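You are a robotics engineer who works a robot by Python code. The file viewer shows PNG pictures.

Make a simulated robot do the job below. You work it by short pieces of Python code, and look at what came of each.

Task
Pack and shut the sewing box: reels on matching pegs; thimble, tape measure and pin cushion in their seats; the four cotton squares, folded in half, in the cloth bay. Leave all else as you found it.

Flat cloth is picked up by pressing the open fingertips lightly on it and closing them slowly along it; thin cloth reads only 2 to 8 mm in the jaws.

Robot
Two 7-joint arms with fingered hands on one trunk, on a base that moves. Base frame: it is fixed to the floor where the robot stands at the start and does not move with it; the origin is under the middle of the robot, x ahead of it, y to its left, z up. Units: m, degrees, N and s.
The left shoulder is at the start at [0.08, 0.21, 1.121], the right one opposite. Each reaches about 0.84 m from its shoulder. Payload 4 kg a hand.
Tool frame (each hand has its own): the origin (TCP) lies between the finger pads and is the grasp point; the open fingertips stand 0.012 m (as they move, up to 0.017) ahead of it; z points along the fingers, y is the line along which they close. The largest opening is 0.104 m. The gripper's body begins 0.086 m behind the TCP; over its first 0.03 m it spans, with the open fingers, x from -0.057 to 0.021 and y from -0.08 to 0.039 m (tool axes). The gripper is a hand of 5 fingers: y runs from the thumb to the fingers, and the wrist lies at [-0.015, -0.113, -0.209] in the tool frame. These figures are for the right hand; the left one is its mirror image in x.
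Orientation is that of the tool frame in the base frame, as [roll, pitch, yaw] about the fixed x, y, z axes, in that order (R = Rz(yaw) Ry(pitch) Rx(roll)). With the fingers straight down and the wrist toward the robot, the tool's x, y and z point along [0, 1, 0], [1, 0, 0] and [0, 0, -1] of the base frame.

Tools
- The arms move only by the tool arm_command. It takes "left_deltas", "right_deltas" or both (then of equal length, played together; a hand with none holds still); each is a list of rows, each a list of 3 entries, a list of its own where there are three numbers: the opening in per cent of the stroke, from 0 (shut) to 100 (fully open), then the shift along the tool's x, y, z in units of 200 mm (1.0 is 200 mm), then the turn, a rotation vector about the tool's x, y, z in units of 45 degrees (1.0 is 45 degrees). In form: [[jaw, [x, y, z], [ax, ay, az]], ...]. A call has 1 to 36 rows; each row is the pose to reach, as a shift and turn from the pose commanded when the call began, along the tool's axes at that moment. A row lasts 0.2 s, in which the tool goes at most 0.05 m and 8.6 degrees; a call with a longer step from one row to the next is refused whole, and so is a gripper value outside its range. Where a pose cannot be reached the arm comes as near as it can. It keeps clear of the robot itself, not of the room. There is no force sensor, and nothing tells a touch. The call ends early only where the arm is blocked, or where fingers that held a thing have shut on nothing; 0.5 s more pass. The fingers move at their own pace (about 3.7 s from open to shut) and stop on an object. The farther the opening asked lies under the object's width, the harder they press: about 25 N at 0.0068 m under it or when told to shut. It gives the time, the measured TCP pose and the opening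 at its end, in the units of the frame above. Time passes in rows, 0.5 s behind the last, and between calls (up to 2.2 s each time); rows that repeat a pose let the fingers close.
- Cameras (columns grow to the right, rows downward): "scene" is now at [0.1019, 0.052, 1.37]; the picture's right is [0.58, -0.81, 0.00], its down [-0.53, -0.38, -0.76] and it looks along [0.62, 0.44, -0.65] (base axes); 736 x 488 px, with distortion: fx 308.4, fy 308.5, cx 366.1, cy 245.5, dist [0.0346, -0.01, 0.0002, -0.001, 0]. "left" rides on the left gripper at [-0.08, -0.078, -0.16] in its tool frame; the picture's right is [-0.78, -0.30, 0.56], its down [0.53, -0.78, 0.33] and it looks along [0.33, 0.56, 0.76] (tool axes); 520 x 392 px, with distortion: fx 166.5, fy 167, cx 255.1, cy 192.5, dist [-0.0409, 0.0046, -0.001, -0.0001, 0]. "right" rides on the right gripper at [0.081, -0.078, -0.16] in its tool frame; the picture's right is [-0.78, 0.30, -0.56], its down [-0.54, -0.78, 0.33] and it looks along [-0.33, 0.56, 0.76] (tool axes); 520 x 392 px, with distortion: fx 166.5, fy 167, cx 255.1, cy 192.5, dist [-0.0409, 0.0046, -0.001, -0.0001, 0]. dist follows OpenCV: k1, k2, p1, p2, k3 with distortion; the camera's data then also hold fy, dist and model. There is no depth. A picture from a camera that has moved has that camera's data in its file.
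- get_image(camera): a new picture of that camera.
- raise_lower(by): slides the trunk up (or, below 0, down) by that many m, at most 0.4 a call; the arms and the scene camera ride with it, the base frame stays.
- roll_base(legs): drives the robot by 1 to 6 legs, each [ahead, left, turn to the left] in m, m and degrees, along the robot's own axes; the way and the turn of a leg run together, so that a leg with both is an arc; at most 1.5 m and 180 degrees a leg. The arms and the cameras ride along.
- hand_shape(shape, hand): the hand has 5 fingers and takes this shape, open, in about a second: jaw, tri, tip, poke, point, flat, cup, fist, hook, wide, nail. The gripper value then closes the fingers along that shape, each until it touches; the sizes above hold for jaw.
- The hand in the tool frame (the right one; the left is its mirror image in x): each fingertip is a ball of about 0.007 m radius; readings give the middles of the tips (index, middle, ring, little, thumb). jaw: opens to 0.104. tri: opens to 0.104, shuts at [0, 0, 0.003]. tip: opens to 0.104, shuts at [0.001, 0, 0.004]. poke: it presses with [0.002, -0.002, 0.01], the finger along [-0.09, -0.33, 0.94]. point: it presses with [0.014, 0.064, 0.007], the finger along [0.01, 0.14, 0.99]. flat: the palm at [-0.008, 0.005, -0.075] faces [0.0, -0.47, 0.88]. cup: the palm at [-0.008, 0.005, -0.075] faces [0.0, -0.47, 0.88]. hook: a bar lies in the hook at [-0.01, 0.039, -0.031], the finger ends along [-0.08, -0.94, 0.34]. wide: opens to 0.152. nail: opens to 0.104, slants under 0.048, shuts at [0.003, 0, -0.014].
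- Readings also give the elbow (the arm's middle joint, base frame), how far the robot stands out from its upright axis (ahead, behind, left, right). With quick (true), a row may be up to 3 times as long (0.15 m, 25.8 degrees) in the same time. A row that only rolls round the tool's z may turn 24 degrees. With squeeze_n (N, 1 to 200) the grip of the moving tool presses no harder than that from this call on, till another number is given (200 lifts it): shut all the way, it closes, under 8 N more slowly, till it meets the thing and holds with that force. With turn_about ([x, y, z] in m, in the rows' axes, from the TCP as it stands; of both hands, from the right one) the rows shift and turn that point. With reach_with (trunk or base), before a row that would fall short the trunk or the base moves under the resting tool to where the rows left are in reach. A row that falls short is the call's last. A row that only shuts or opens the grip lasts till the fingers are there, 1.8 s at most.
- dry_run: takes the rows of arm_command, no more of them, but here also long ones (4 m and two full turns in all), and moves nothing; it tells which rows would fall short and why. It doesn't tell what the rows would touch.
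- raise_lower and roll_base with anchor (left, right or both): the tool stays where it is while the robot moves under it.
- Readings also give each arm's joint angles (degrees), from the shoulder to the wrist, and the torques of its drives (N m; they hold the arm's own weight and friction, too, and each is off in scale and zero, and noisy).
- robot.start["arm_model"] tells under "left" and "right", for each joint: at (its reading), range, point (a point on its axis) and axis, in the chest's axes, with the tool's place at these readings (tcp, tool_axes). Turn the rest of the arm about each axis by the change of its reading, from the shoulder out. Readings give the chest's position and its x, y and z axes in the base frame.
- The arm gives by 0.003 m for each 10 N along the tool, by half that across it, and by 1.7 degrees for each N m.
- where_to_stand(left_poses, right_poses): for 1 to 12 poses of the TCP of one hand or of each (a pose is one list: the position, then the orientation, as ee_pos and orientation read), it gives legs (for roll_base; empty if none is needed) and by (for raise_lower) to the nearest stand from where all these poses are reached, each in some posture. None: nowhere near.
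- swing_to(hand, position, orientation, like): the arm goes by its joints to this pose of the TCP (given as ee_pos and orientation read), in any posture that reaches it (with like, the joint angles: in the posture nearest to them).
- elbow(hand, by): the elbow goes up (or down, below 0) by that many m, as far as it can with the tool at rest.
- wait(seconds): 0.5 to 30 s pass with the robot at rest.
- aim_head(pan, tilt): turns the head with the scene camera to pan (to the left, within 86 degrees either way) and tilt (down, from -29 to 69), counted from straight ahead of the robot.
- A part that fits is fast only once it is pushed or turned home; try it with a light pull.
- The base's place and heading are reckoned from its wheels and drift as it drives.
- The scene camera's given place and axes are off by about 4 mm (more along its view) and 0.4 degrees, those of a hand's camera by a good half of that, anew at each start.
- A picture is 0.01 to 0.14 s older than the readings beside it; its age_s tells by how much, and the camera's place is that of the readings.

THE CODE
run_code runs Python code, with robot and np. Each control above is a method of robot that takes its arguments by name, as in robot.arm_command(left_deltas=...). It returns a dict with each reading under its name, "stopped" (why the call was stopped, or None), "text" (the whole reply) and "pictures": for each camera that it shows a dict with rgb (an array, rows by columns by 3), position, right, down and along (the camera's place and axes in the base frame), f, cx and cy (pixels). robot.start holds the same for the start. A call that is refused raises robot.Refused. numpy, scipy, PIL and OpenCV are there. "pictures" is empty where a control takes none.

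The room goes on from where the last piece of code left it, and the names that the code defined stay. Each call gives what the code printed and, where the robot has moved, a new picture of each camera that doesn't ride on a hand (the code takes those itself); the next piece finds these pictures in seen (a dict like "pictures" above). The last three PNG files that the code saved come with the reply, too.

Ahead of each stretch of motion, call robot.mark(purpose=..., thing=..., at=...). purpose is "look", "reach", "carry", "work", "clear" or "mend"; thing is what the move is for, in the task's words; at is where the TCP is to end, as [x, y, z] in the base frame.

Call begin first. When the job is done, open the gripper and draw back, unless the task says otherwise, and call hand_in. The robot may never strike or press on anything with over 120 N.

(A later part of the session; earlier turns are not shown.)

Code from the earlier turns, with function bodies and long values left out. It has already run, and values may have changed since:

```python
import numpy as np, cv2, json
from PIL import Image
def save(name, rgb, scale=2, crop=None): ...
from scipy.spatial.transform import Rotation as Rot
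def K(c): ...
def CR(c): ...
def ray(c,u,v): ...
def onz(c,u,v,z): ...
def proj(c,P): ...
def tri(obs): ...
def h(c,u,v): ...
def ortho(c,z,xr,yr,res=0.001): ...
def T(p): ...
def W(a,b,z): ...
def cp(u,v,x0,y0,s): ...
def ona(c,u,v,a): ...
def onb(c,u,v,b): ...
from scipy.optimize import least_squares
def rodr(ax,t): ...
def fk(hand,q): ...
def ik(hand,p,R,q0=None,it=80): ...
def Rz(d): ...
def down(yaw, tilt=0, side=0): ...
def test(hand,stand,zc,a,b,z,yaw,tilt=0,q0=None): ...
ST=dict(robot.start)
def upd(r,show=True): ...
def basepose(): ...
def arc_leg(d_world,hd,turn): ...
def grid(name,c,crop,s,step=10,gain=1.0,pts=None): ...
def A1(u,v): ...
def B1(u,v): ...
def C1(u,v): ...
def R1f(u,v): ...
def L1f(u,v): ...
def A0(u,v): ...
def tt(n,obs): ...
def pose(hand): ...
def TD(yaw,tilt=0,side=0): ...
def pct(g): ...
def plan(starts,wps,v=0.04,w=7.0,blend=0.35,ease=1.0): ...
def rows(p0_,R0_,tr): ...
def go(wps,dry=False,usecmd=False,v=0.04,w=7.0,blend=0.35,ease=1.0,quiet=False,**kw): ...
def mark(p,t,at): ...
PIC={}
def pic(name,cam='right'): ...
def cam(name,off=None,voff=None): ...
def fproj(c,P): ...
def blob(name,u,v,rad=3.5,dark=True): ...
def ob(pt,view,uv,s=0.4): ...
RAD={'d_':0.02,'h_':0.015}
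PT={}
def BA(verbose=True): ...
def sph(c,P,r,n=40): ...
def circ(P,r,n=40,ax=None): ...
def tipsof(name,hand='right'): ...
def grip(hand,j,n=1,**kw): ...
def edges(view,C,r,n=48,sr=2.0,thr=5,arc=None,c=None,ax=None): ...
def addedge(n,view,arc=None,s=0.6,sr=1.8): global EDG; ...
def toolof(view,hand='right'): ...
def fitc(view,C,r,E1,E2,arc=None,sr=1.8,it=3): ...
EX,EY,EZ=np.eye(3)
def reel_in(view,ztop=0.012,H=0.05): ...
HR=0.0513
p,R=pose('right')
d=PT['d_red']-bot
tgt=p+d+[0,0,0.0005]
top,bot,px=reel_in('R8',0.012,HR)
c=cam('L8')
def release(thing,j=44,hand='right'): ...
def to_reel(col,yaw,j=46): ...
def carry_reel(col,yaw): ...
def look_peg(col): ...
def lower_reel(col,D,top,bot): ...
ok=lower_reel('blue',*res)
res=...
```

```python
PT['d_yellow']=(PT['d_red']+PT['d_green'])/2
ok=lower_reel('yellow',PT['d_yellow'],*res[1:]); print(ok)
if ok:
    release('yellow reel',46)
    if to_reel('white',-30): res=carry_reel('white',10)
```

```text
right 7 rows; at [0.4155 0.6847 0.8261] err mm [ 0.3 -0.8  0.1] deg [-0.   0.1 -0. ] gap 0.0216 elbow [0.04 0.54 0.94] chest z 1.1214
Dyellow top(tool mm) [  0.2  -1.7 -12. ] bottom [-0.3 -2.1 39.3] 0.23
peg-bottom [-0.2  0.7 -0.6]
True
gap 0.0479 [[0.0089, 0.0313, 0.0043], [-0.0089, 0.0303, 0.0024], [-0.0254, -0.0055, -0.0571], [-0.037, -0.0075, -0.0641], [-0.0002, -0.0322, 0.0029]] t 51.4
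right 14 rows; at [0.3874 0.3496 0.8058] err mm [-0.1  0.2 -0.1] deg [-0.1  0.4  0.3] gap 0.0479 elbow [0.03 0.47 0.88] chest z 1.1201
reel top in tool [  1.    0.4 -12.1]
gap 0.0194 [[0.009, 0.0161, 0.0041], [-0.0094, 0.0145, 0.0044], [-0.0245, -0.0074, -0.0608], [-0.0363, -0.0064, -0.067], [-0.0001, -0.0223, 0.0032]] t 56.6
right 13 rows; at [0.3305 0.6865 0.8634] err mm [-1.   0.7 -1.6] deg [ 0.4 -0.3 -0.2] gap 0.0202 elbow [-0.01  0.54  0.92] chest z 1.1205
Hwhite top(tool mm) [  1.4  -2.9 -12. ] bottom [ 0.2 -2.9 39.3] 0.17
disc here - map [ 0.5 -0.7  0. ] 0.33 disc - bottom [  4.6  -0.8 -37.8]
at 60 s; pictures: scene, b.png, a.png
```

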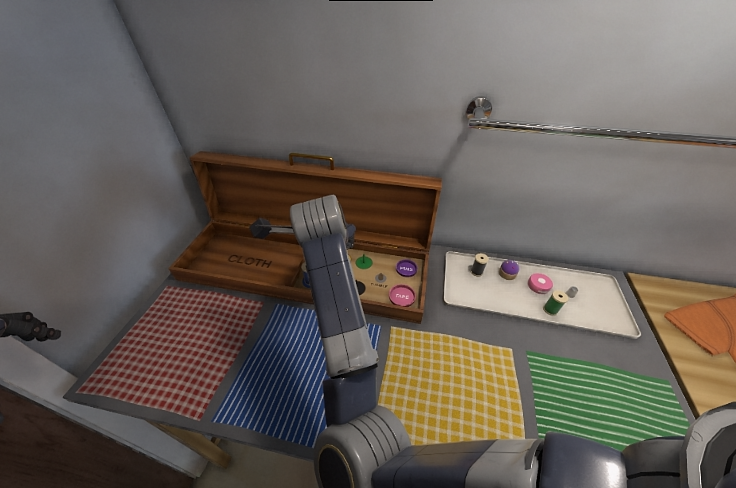

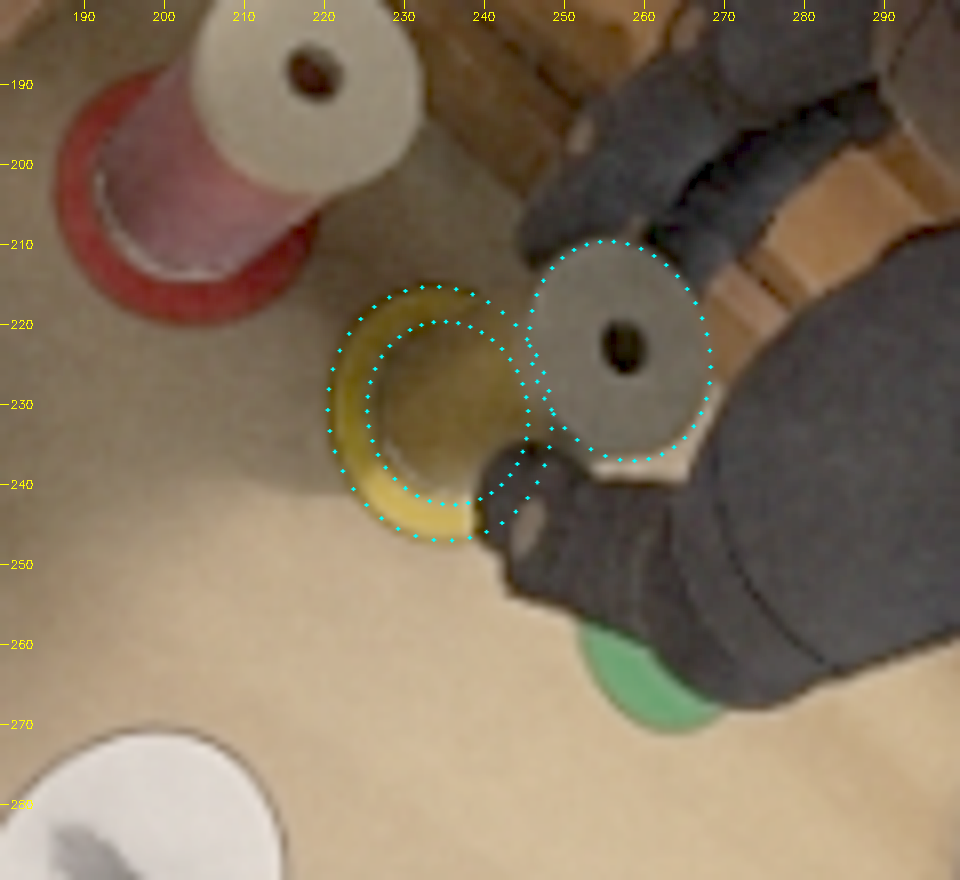

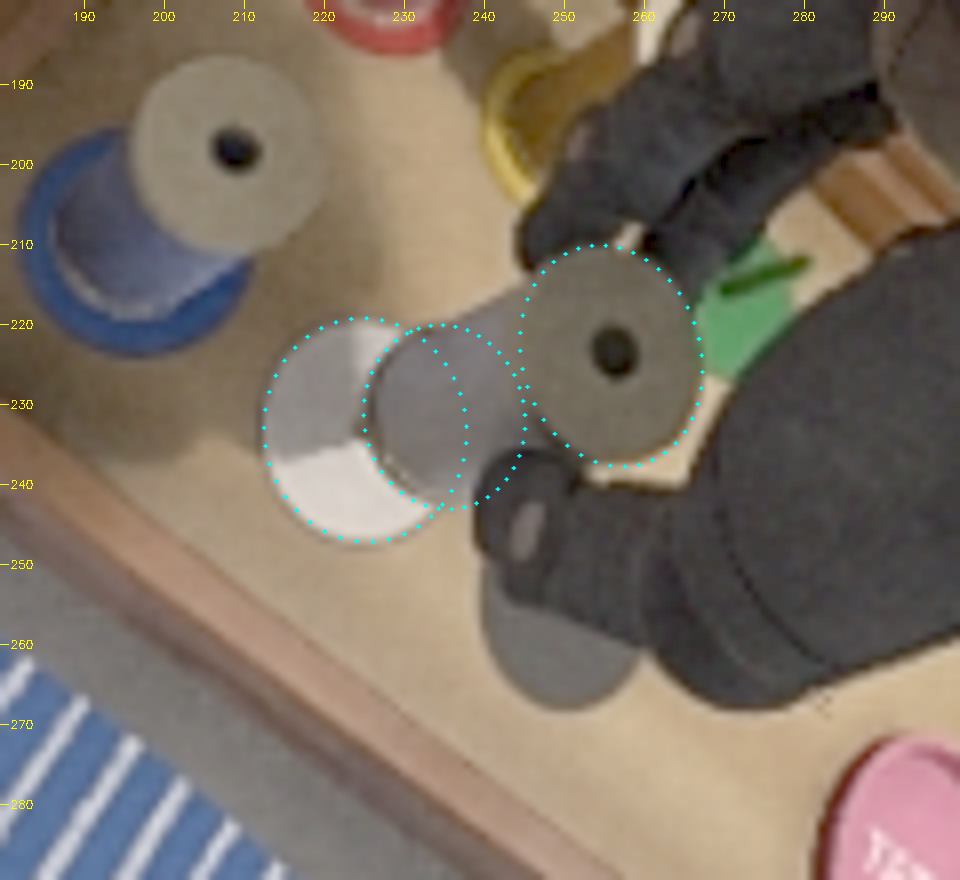

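```python
def lower_reel(col,D,top,bot):
    D=(D+PT['d_'+col])/2
    p,R=pose('right');t0=R.T@(top-p)*1e3;ax=(top-bot)/np.linalg.norm(top-bot);rv=np.cross(ax,EZ)*0.7
    if np.linalg.norm(rv)<0.02: rv*=0
    Rc=Rot.from_rotvec(rv).as_matrix();tgt=D+Rc@(p-bot)+[0,0,0.0005]
    go([dict(right=([tgt[0],tgt[1],p[2]-0.002],Rc@R,0),n=1.5),dict(right=(tgt,None,0))],v=0.009,blend=0.2)
    v='D'+col;pic(v);top,bot,px=reel_in(v,0.012,HR); e=(T(PT['d_'+col])-T(bot))*1e3; print('peg-bottom',e.round(1))
    c=cam(v); grid('b.png',c,(180,180,300,290),8,gain=1.8,pts=fproj(c,np.vstack([circ(PT['d_'+col],RAD['d_']),circ(top,RAD['h_']),circ(bot,RAD['h_'])])))
    p,R=pose('right');t=R.T@(top-p)*1e3
    return np.hypot(e[0],e[1])<2.2 and np.linalg.norm((t-t0)[:2])<1.8
ok=lower_reel('white',*res); print(ok)
if ok:
    release('white reel',46)
    if to_reel('green',-8): res=carry_reel('green',8)
```

```text
right 7 rows; at [0.3348 0.6853 0.8262] err mm [-0.1  0.1  0.1] deg [-0.1  0.  -0.1] gap 0.0202 elbow [-0.02  0.53  0.91] chest z 1.1202
Dwhite top(tool mm) [  1.4  -2.8 -12. ] bottom [ 0.2 -2.8 39.3] 0.11
peg-bottom [-0.3  0.1 -0.6]
True
gap 0.0464 [[0.0094, 0.0308, 0.005], [-0.0073, 0.0307, 0.0034], [-0.0257, -0.0073, -0.056], [-0.0374, -0.0072, -0.0625], [0.0004, -0.032, 0.0031]] t 63.1
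right 17 rows; at [0.3734 0.1929 0.8046] err mm [-0.2 -0.5 -1.3] deg [ 0.1  0.3 -0.2] gap 0.0464 elbow [0.1  0.41 0.88] chest z 1.121
reel top in tool [  1.5   0.4 -13.3]
gap 0.0194 [[0.0103, 0.0159, 0.0053], [-0.0095, 0.0165, 0.0041], [-0.0248, -0.007, -0.0602], [-0.0359, -0.0078, -0.0664], [-0.0013, -0.0221, 0.003]] t 68.6
right 15 rows; at [0.4126 0.6305 0.8634] err mm [ 0.1  0.7 -1.6] deg [ 0.  -0.1  0.3] gap 0.0209 elbow [0.04 0.53 0.93] chest z 1.1205
Hgreen top(tool mm) [  1.8  -2.  -12. ] bottom [ 0.8 -1.7 39.3] 0.3
disc here - map [-0.3  0.4  0. ] 0.35 disc - bottom [  1.3  -0.9 -37.8]
at 72 s; pictures: scene, b.png, a.png
```

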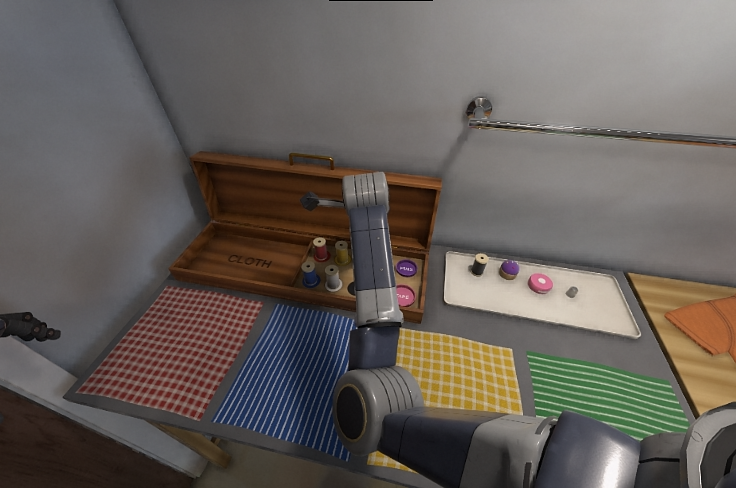

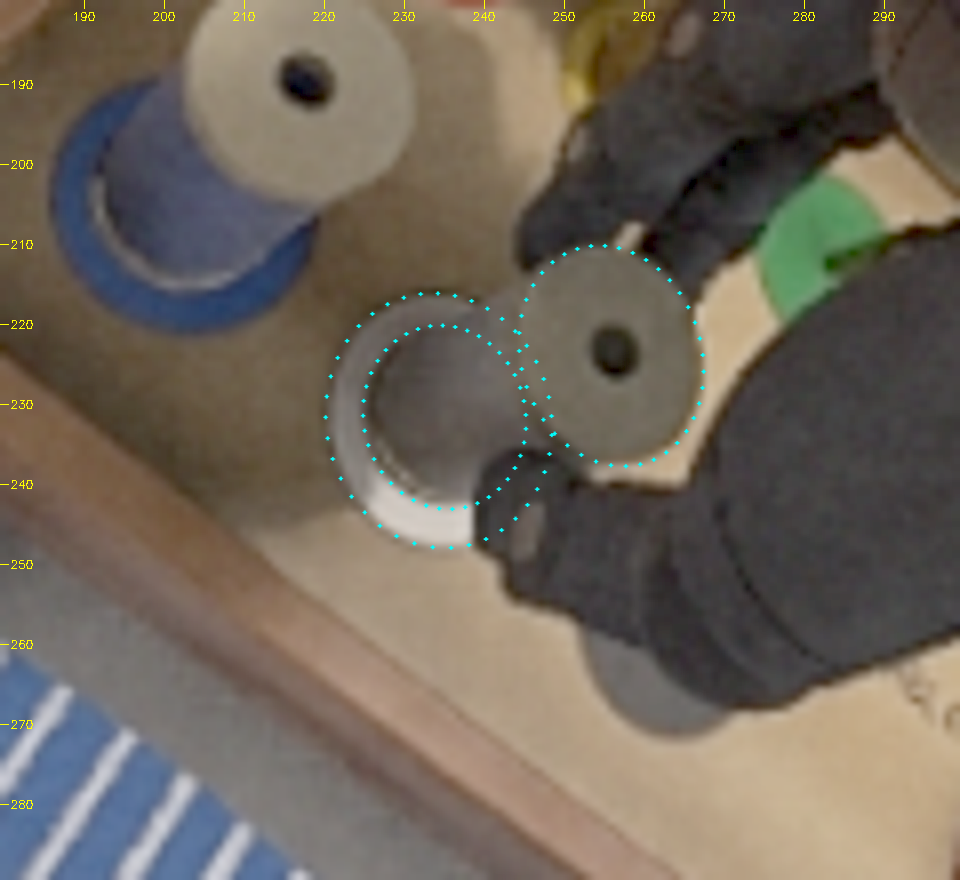

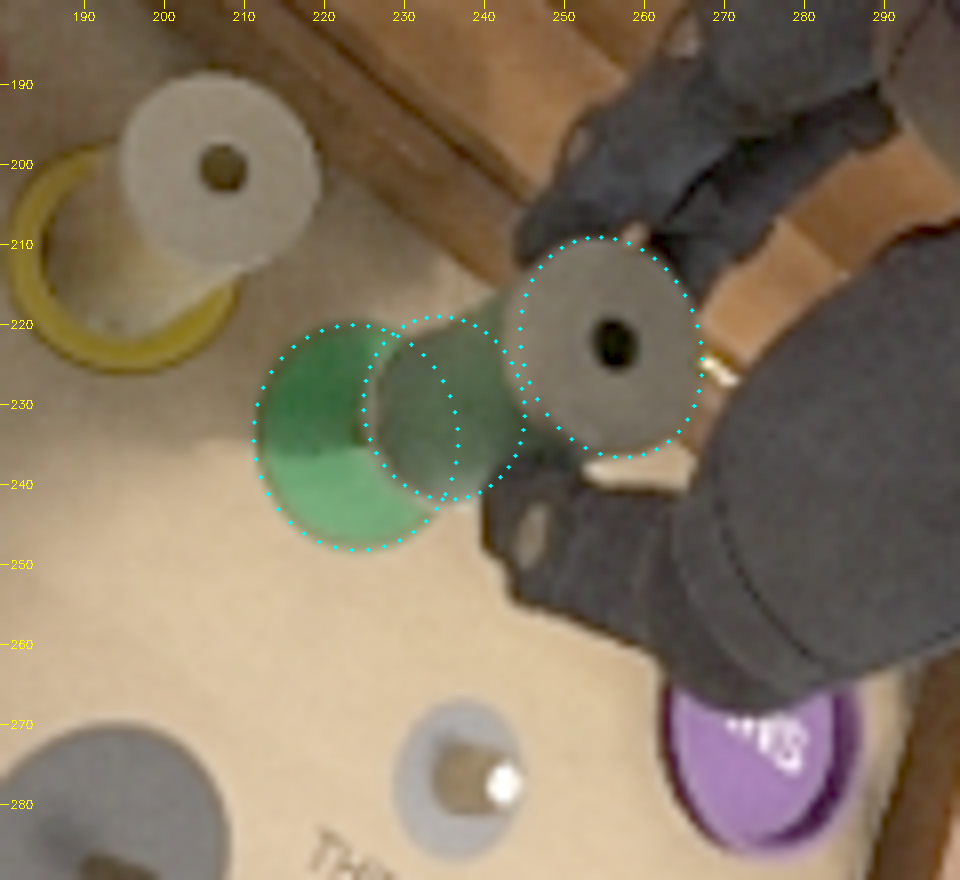

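```python
top,bot,px=reel_in('Hgreen',0.0133,HR)
ok=lower_reel('green',res[0],top,bot); print(ok)
if ok:
    release('green reel',46)
    col='black';p,R=pose('right');Rg=TD(0);g=PT['h_black']+[0,0,-0.012]-Rg@np.array([0.001,0,0]);j=46
    mark('reach','black reel',g)
    go([dict(right=(p+[0,0,0.035],None,j),v=0.02),dict(right=(W(0.395,0.56,0.872),None,j)),dict(right=(W(0.395,0.42,0.868),Rg,j)),dict(right=(W(0.445,0.365,0.858),Rg,j),v=0.03),dict(right=(g+[0,0,0.033],Rg,j),v=0.022),dict(right=(g,Rg,j),v=0.016)])
    v='Gblack';pic(v);c=cam(v);p,R=pose('right')
    uv=blob(v,*fproj(c,PT['h_'+col])[0],rad=5.5);top=onz(c,*uv,PT['h_'+col][2]);e=R.T@(top-p)*1e3;print(e)
    if np.hypot(e[0]-1,e[1])<2.2:
        grip('right',0,squeeze_n=10)
        hov=PT['d_black'].copy();hov[2]=0.865; hov+=TD(8)@np.array([0,0.002,0])
        mark('carry','black reel',hov-[0,0,0.039])
        go([dict(right=(p+[0,0,0.03],None,0),v=0.022),dict(right=(W(0.41,0.385,0.87),None,0),v=0.03),dict(right=(W(0.34,0.58,0.876),TD(8),0)),dict(right=(hov,TD(8),0),v=0.025)])
        res=look_peg('black')
```

```text
Hgreen top(tool mm) [  2.5  -2.7 -13.3] bottom [ 1.2 -2.2 38. ] 0.41
right 7 rows; at [0.4154 0.6283 0.8247] err mm [ 0.4 -0.3 -0. ] deg [-0.4 -0.1 -0. ] gap 0.0202 elbow [0.03 0.52 0.92] chest z 1.1211
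Dgreen top(tool mm) [  1.1  -2.2 -12. ] bottom [-1.2 -1.4 39.3] 0.32
peg-bottom [-1.5  2.3  0.9]
False
at 74 s; pictures: scene, b.png
```

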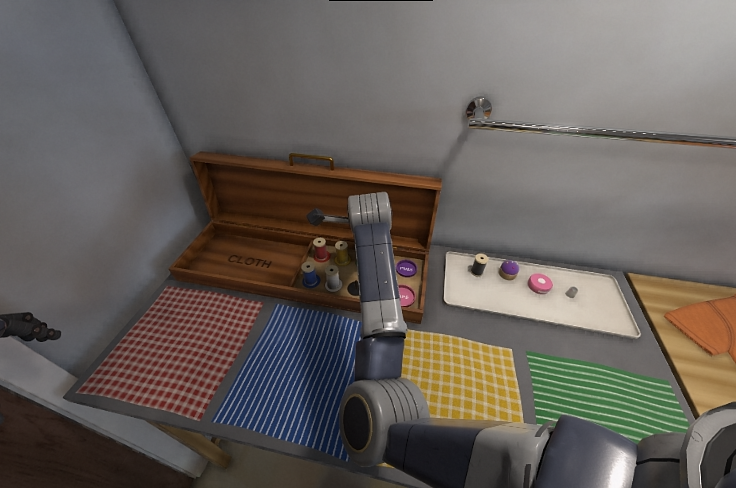

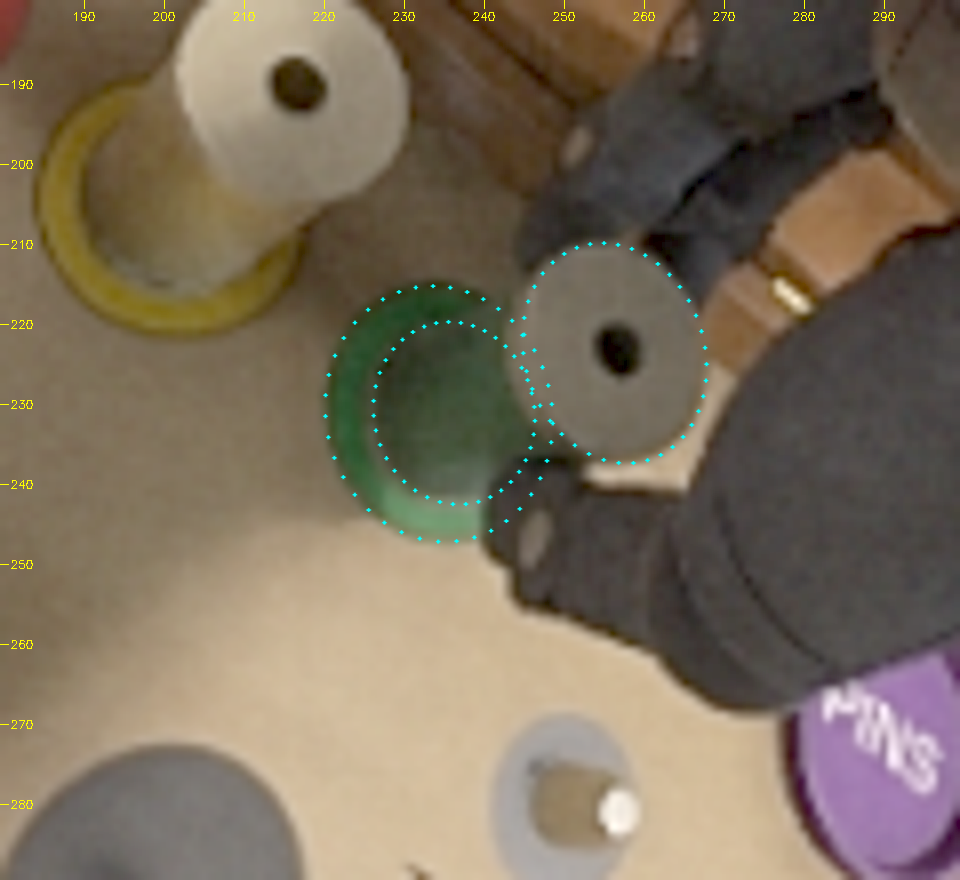

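```python
release('green reel',46)
col='black';p,R=pose('right');Rg=TD(0);g=PT['h_black']+[0,0,-0.012]-Rg@np.array([0.001,0,0]);j=46
mark('reach','black reel',g)
go([dict(right=(p+[0,0,0.035],None,j),v=0.02),dict(right=(W(0.395,0.56,0.872),None,j)),dict(right=(W(0.395,0.42,0.868),Rg,j)),dict(right=(W(0.445,0.365,0.858),Rg,j),v=0.03),dict(right=(g+[0,0,0.033],Rg,j),v=0.022),dict(right=(g,Rg,j),v=0.016)])
v='Gblack';pic(v);pic('Sb','scene');c=cam(v);p,R=pose('right')
uv=blob(v,*fproj(c,PT['h_'+col])[0],rad=5.5);top=onz(c,*uv,PT['h_'+col][2]);e=R.T@(top-p)*1e3;print(e)
grid('b.png',PIC['Sb'],(290,225,430,320),8,gain=1.3)
if np.hypot(e[0]-1,e[1])<2.2:
    grip('right',0,squeeze_n=10)
    hov=PT['d_black'].copy();hov[2]=0.865; hov+=TD(8)@np.array([0,0.002,0])
    mark('carry','black reel',hov-[0,0,0.039])
    go([dict(right=(p+[0,0,0.03],None,0),v=0.022),dict(right=(W(0.41,0.385,0.87),None,0),v=0.03),dict(right=(W(0.34,0.58,0.876),TD(8),0)),dict(right=(hov,TD(8),0),v=0.025)])
    res=look_peg('black')
```

```text
gap 0.0479 [[0.0086, 0.0312, 0.0035], [-0.0087, 0.0305, 0.004], [-0.0254, -0.006, -0.0581], [-0.0365, -0.0089, -0.0627], [-0.0003, -0.0316, 0.0033]] t 75.2
right 14 rows; at [0.4562 0.3477 0.8053] err mm [ 1.  -0.8 -0.6] deg [ 0.3  0.1 -0.5] gap 0.0479 elbow [0.09 0.45 0.9 ] chest z 1.1198
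[  1.4381  -0.7194 -12.6195]
gap 0.022 [[0.0087, 0.0162, 0.006], [-0.0089, 0.0169, 0.0022], [-0.0255, -0.0068, -0.0596], [-0.0357, -0.0078, -0.0662], [-0.0006, -0.0205, 0.0025]] t 80.3
right 12 rows; at [0.334  0.6327 0.8645] err mm [ 1.   1.7 -0.5] deg [ 0.1 -0.2  0.1] gap 0.0198 elbow [-0.01  0.52  0.9 ] chest z 1.1202
Hblack top(tool mm) [  1.4  -2.  -12. ] bottom [ 0.4 -2.2 39.3] 0.39
disc here - map [-0.3  0.2  0. ] 0.15 disc - bottom [ -1.   -1.7 -39. ]
at 83 s; pictures: scene, b.png, a.png
```

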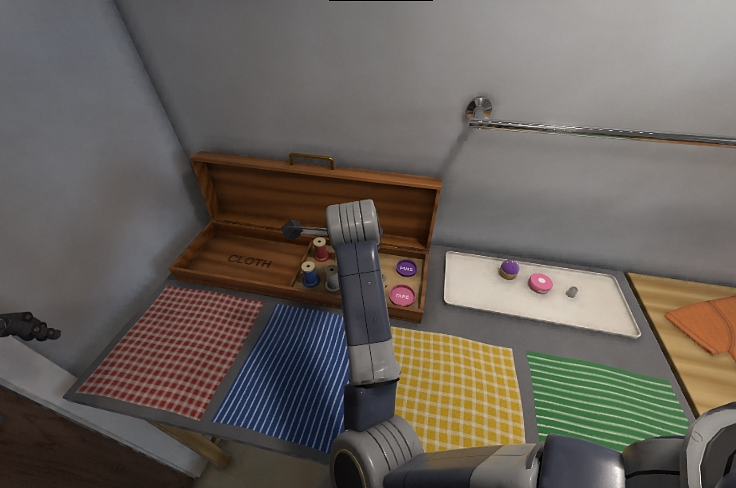

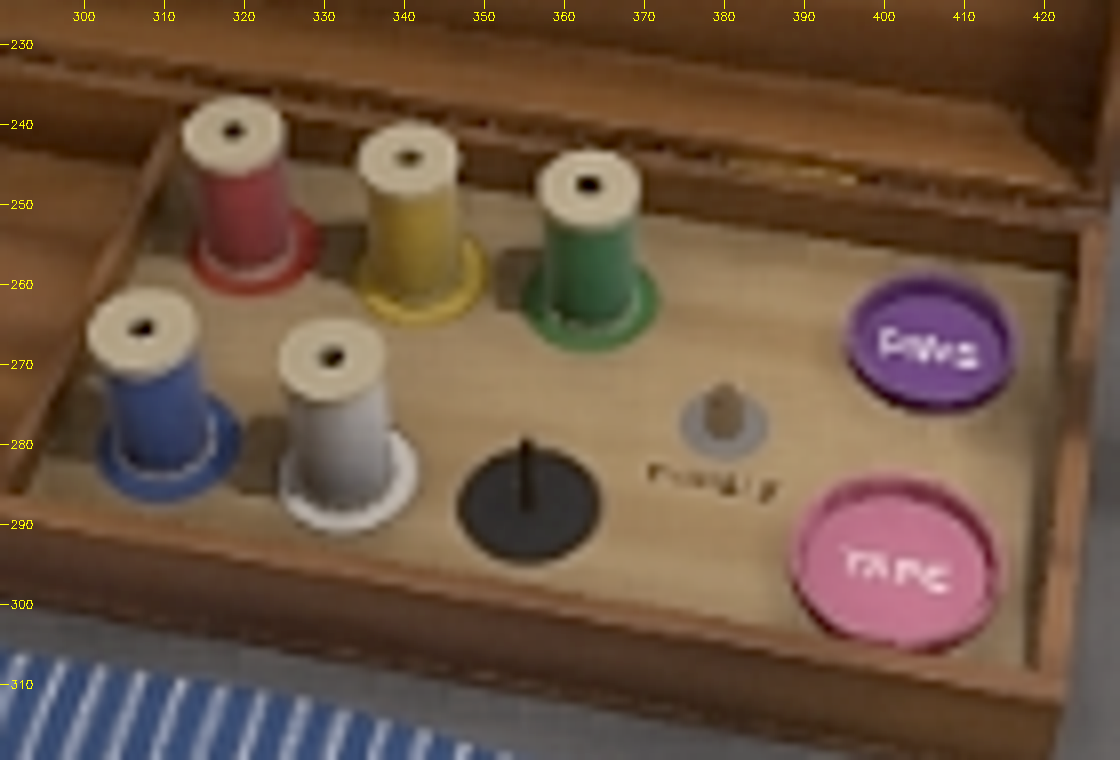

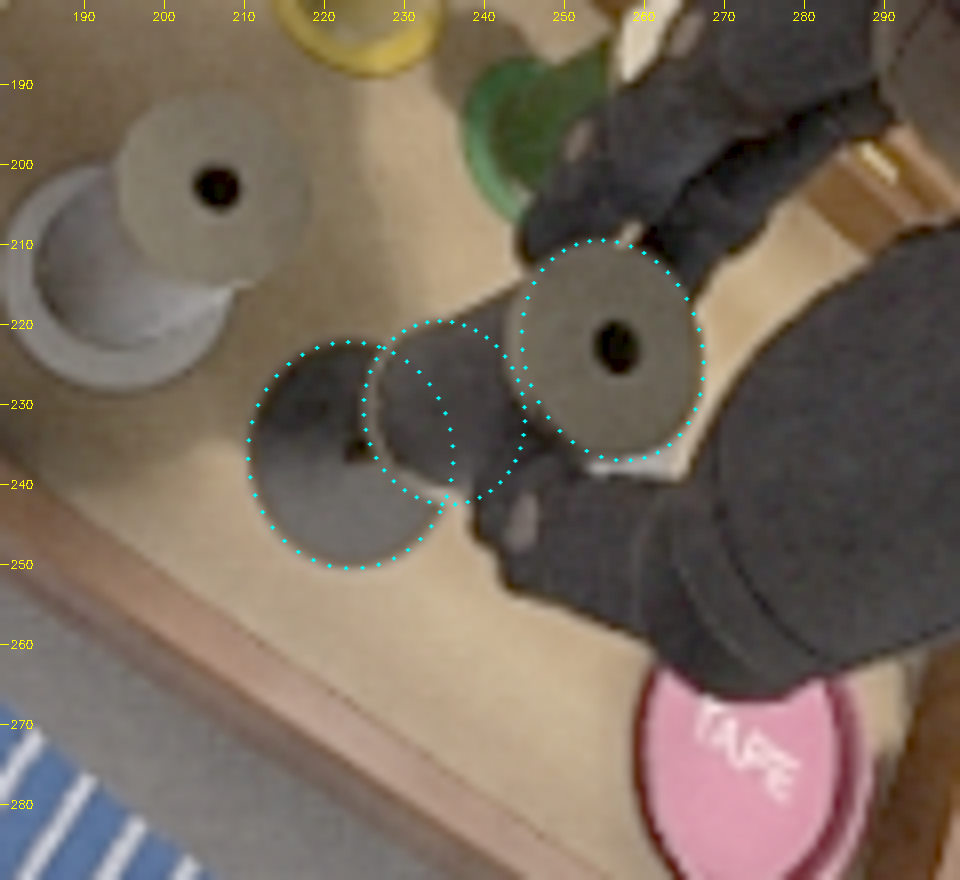

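```python
ok=lower_reel('black',*res); print(ok)
def around(name,view,P,half=30,s=8,gain=1.3,pts=None):
    c=cam(view);u,v=fproj(c,P)[0];crop=(int(u-half),int(v-half),int(u+half),int(v+half))
    grid(name,c,crop,s,gain=gain,pts=None if pts is None else fproj(c,pts)); return np.array(Image.open(name)),crop
def sheet(name,items,half=30,s=8,gain=1.3,cols=3):
    ims=[]
    for it in items:
        im,crop=around('/tmp/_t.png',it[0],it[1],half,s,gain,it[2] if len(it)>2 else None); im=np.ascontiguousarray(im); cv2.putText(im,it[0],(40,im.shape[0]-10),0,0.6,(0,255,0),2); ims.append(im)
    H=max(i.shape[0] for i in ims);Wd=max(i.shape[1] for i in ims);n=len(ims);rws=(n+cols-1)//cols
    out=np.zeros((rws*H,min(n,cols)*Wd,3),np.uint8)
    for k,i in enumerate(ims): out[k//cols*H:k//cols*H+i.shape[0],k%cols*Wd:k%cols*Wd+i.shape[1]]=i
    Image.fromarray(out).save(name)
Pth=W(0.425,0.143,0.778)
sheet('c.png',[(v,Pth) for v in['R4','R5','Gblue','Ggreen','S1','Sb']],half=20,s=12)
```

```text
right 7 rows; at [0.3338 0.6305 0.8259] err mm [ 0.7 -0.3 -0.1] deg [-0.   0.1 -0.1] gap 0.0198 elbow [-0.02  0.5   0.89] chest z 1.1202
Dblack top(tool mm) [  0.3  -1.7 -12. ] bottom [-0.1 -1.1 39.3] 0.27
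peg-bottom [-1.7  0.5 -0.4]
True
at 85 s; pictures: scene, b.png, _t.png, c.png
```

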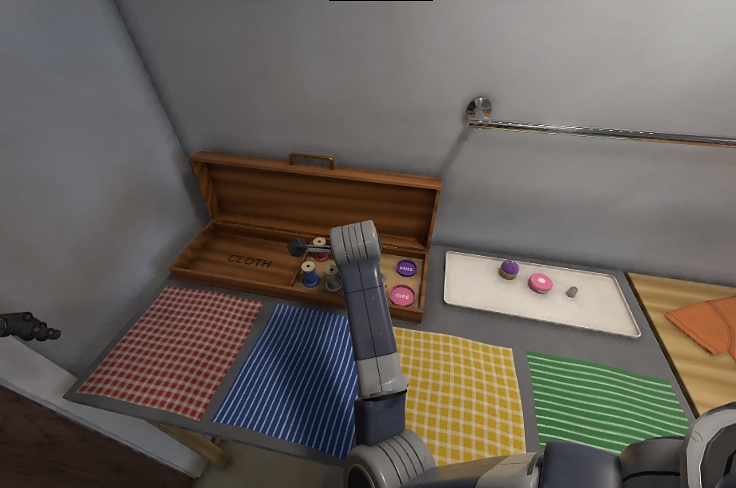

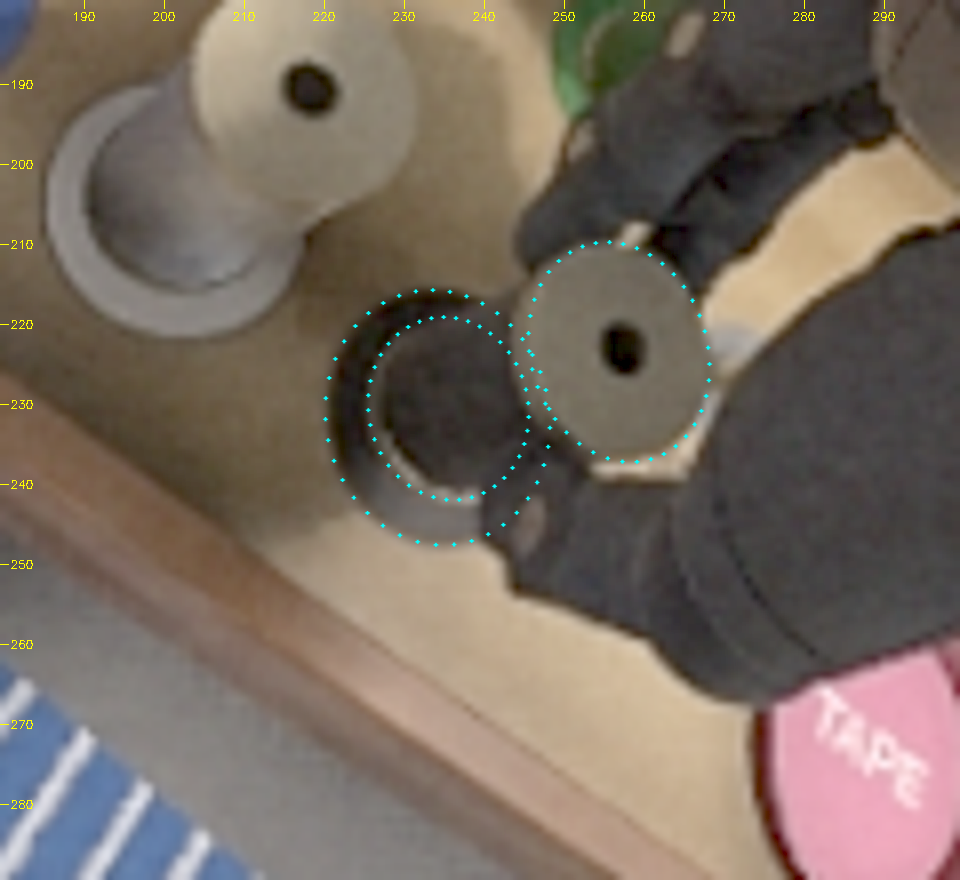

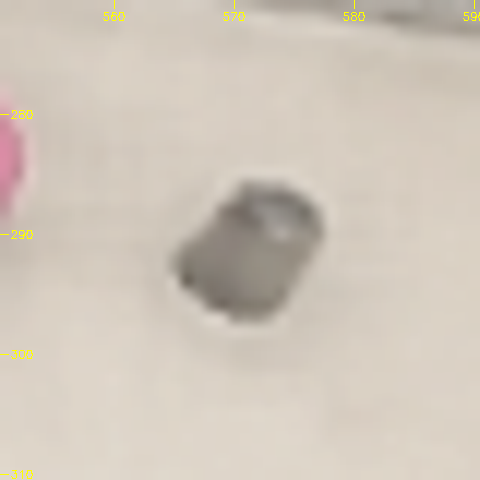

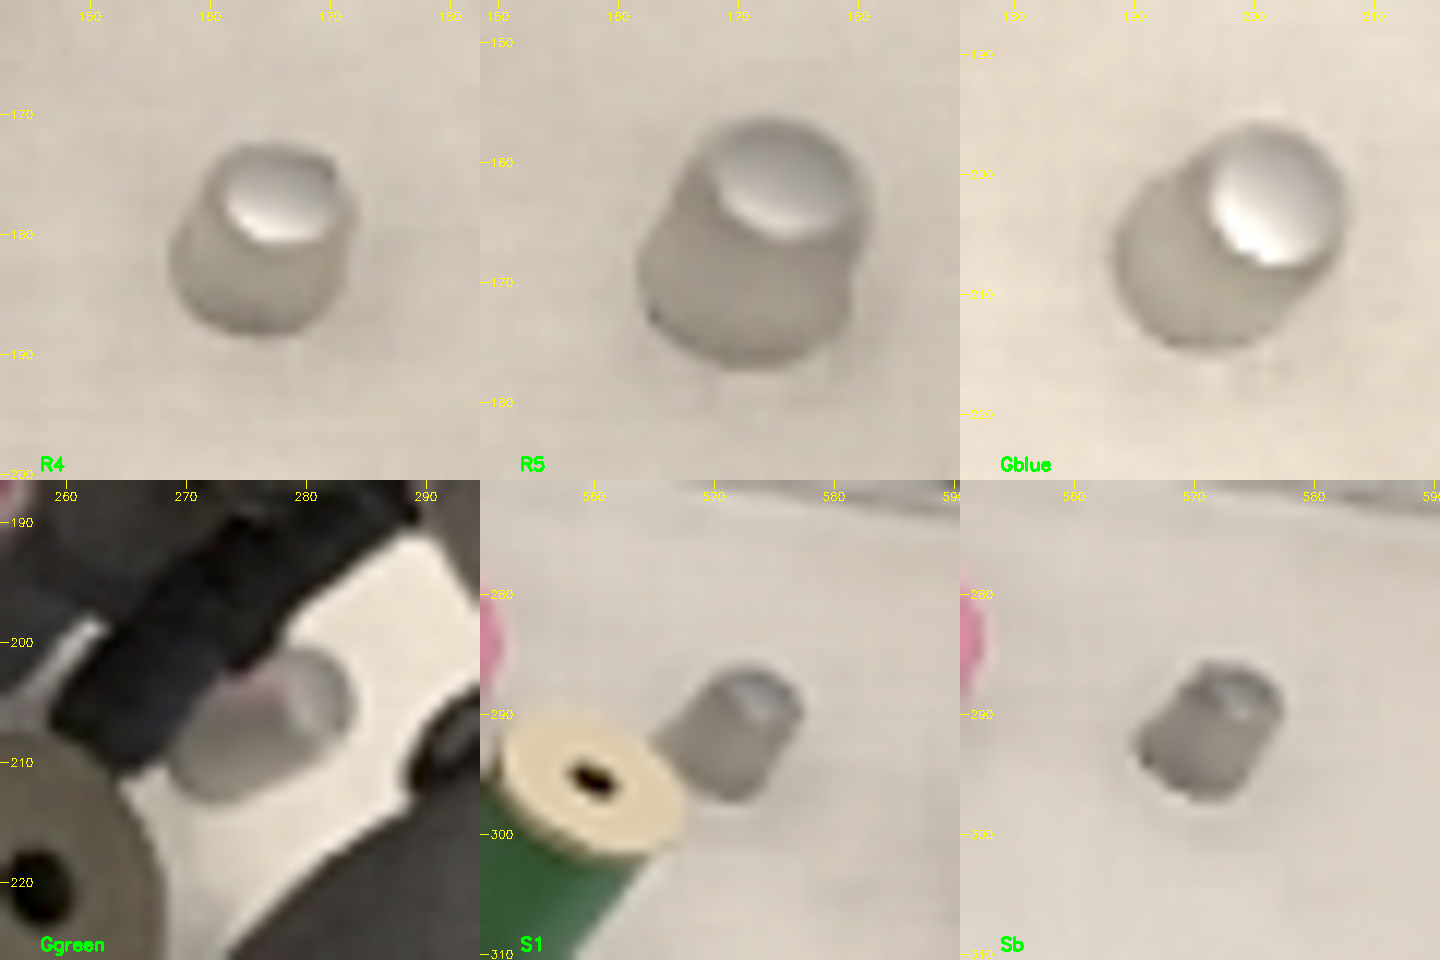

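```python
_save=Image.Image.save
def crop_im(c,crop,s,gain=1.3,pts=None):
    grid('/tmp/_t.bmp',c,crop,s,gain=gain,pts=pts); return np.array(Image.open('/tmp/_t.bmp'))
def around(name,view,P,half=30,s=8,gain=1.3,pts=None):
    c=cam(view);u,v=fproj(c,P)[0];crop=(int(u-half),int(v-half),int(u-half)+2*half,int(v-half)+2*half)
    return crop_im(c,crop,s,gain,None if pts is None else fproj(c,pts)),crop
ZTRAY=0.818-HR
tp,e=tri([(cam('R4'),165.8,176.6),(cam('R5'),173.7,161.6),(cam('Gblue'),201.4,201.9),(cam('Ggreen'),280.8,205),(cam('Sb'),573.2,288.5)]);print('thimble top',T(tp),e,ZTRAY)
tb,e=tri([(cam('R4'),163.9,182.7),(cam('R5'),170.5,170),(cam('Gblue'),196,207.3)]);print('thimble bottom',T(tb),e)
PT['thimble']=np.array([tp[0],tp[1],ZTRAY])
pts=np.vstack([circ(PT['thimble'],0.0095,24),circ(tp,0.0065,24)])
sheet('a.png',[(v,tp-[0,0,.01],pts) for v in['R4','R5','Gblue','Ggreen','S1','Sb']],half=16,s=14)
tape=PT['tapedot'].copy()
pc=np.mean([PT[k] for k in['pinR','pinW1','pinW2','pinY']],0);pc=W(0.461,0.275,ZTRAY)
pts=np.vstack([circ(tape,0.026),circ([tape[0],tape[1],ZTRAY],0.026),circ(pc,0.021),circ(pc+[0,0,0.016],0.021)])
sheet('b.png',[(v,P,pts) for P in(tape,pc+[0,0,.02]) for v in['R4','Ggreen','Sb']],half=36,s=7)
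pins=W(0.421,0.521,0.786);tps=W(0.338,0.523,0.786);post=PT['d_thimble']
pts=np.vstack([circ(pins+[0,0,.008],0.026),circ(tps+[0,0,.008],0.031),circ(post,0.0135,24),circ(post+[0,0,0.017],0.0035,12)])
sheet('c.png',[(v,P,pts) for P in((pins+post)/2,(tps+post)/2) for v in['R3','Hgreen','Sb']],half=50,s=5)
```

```text
thimble top [0.4284 0.1407 0.786 ] [0.0007, 0.0003, 0.0003, 0.0011, 0.001] 0.7666999999999999
thimble bottom [0.4277 0.141  0.7666] [0.0001, 0.0001, 0.0]
at 85 s; pictures: a.png, b.png, c.png
```

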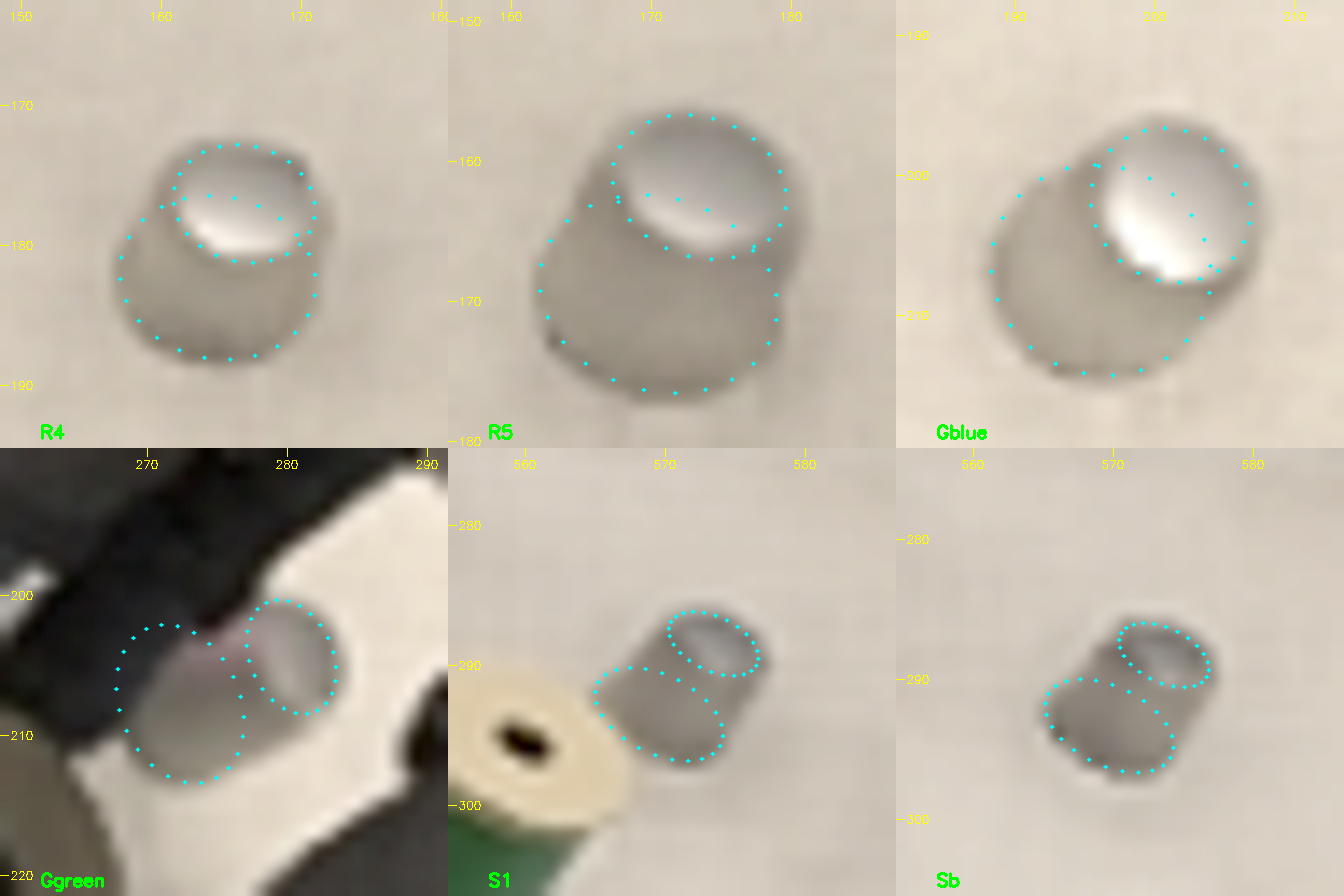

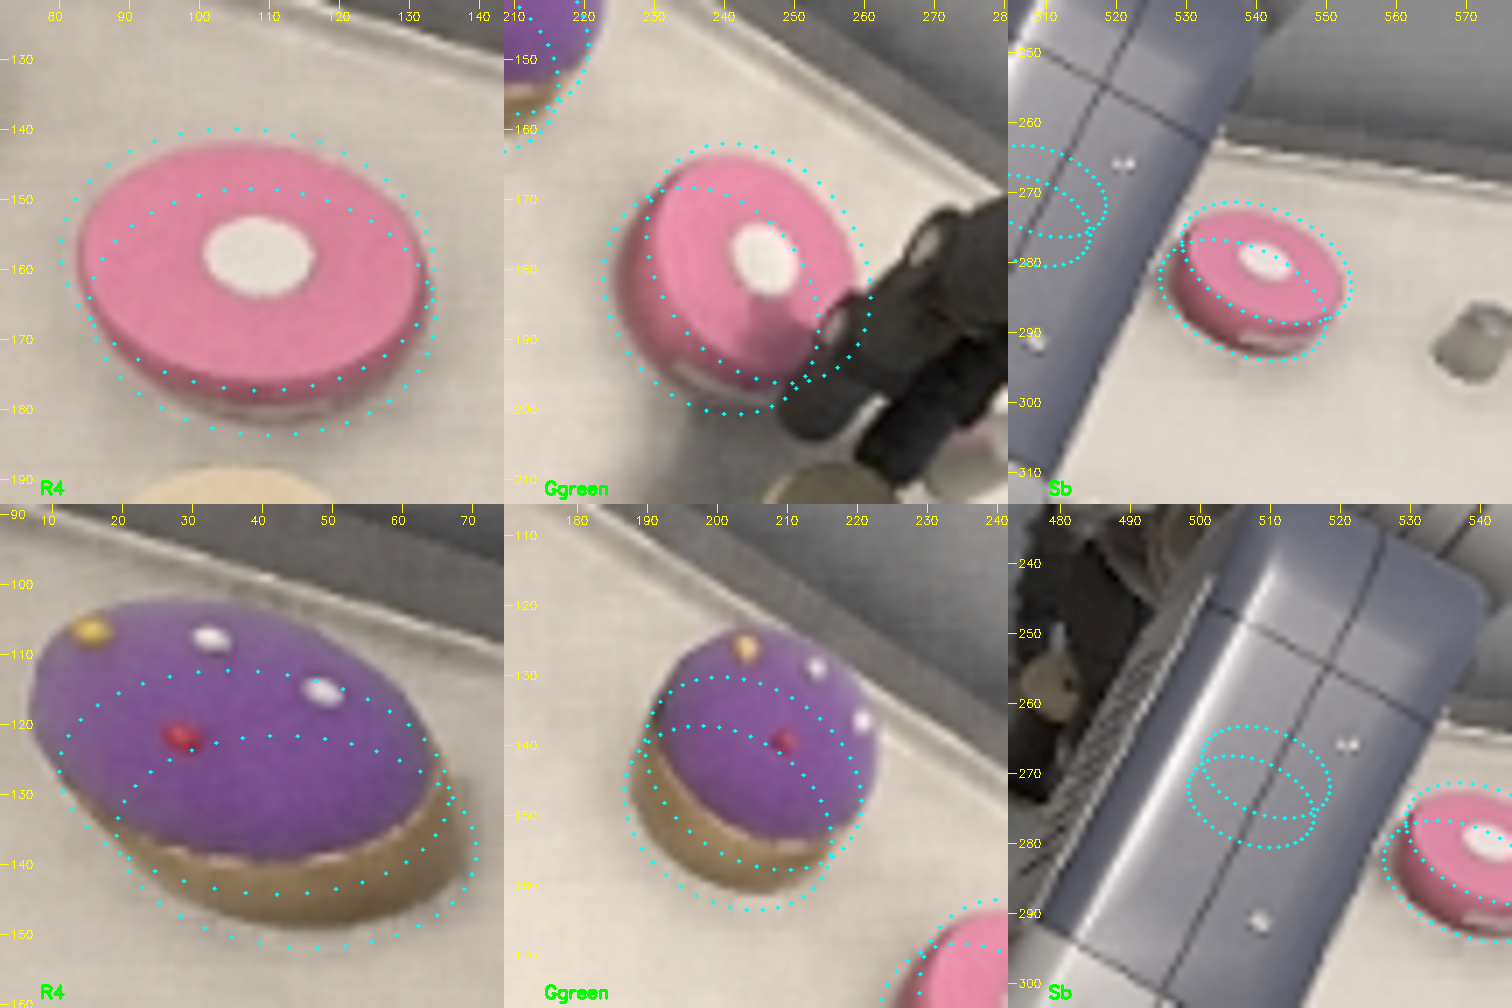

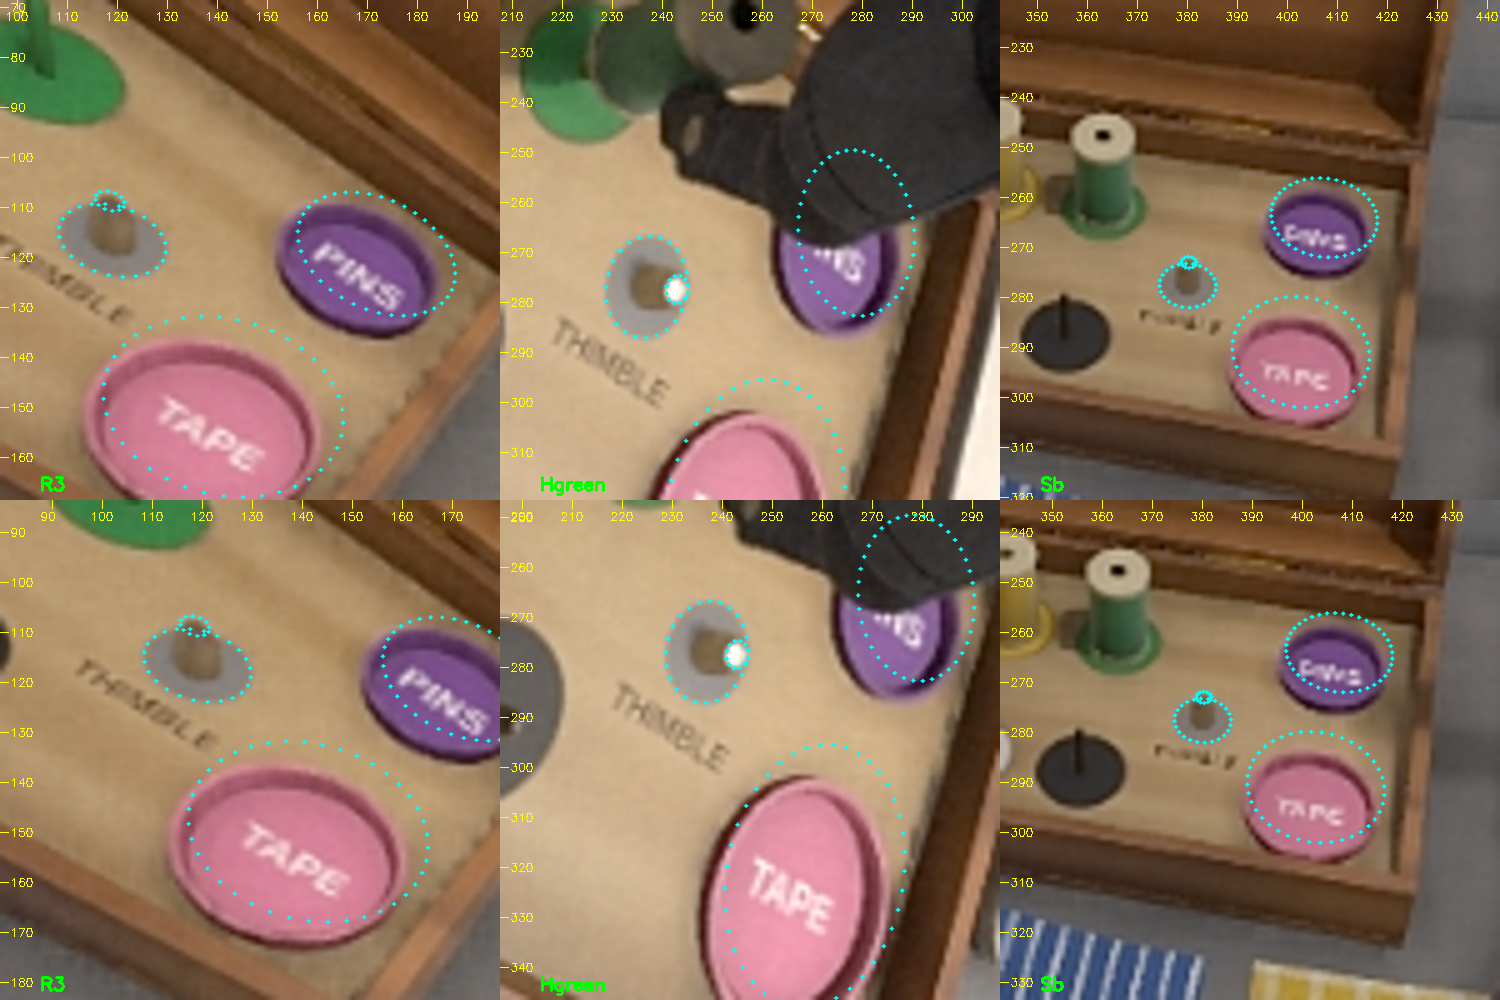

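```python
def fitcirc(views,C,r,fixz=False,arc=None,sr=2.0,it=4):
    C=np.array(C,float)
    for k in range(it):
        E=[(cam(v),edges(v,C,r,sr=sr if k<2 else 1.2,arc=(arc.get(v) if isinstance(arc,dict) else arc))) for v in views]; E=[e for e in E if e[1] is not None]
        def f(x):
            return np.concatenate([((fproj(c,C+x[:3]*[1,1,0 if fixz else 1]+(r+x[3])*np.stack([np.cos(a),np.sin(a),0*a],1))-px)*nr).sum(1) for c,(px,nr,a) in E]+[[x[2]*1e-1]])
        s=least_squares(f,np.zeros(4),loss='soft_l1',f_scale=.3,x_scale=1e-3); C=C+s.x[:3]*[1,1,0 if fixz else 1]; r+=s.x[3]
    print(T(C),round(r,4),round(float(np.sqrt(np.mean(s.fun**2))),2)); return C,r
tape,rt=fitcirc(['R4','R5','Gblue','Sb'],tape,0.0237,arc=lambda uv,nr: nr[1]<0.2)
pc,rp=fitcirc(['R4','Ggreen','Gblue','S1'],pc,0.019,fixz=True,arc=lambda uv,nr: nr[1]>0.5)
post,_=fitcirc(['R3','Hgreen','Dgreen','Hyellow','Sb'],post,0.0135,sr=1.2)
tps,e=tri([(cam('R3'),136.8,154.0),(cam('Sb'),401.3,294.6),(cam('Hgreen'),257.5,329)]);print(T(tps),e)
pins,e=tri([(cam('R3'),168.3,121.7),(cam('Sb'),405.7,267.0)]);print(T(pins),e)
def line(p,q,n=40): return np.linspace(p,q,n)
bx=0.0127
def BX(a,b,z): return W(a+bx*(b-0.63),b,z)
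zt=0.805
wall=np.vstack([line(BX(0.2935,0.487,zt),BX(0.2935,0.7,zt)),line(BX(0.452,0.487,zt),BX(0.452,0.7,zt)),line(BX(0.2935,0.487,zt),BX(0.452,0.487,zt))])
pts=np.vstack([circ(pins,0.0245),circ(tps,0.0285),circ(post,0.0135,24),wall])
sheet('c.png',[(v,(pins+tps)/2+[0,0,.01],pts) for v in['R3','Hyellow','Sb','Hblack']],half=55,s=6,cols=2)
```

```text
[0.439  0.2075 0.7842] 0.0248 0.23
[0.4644 0.2762 0.7667] 0.021 0.2
[0.3714 0.5803 0.7862] 0.0135 0.22
[0.3265 0.5241 0.7951] [0.0006, 0.001, 0.0016]
[0.4128 0.5239 0.7911] [0.0002, 0.0002]
at 85 s; pictures: c.png
```

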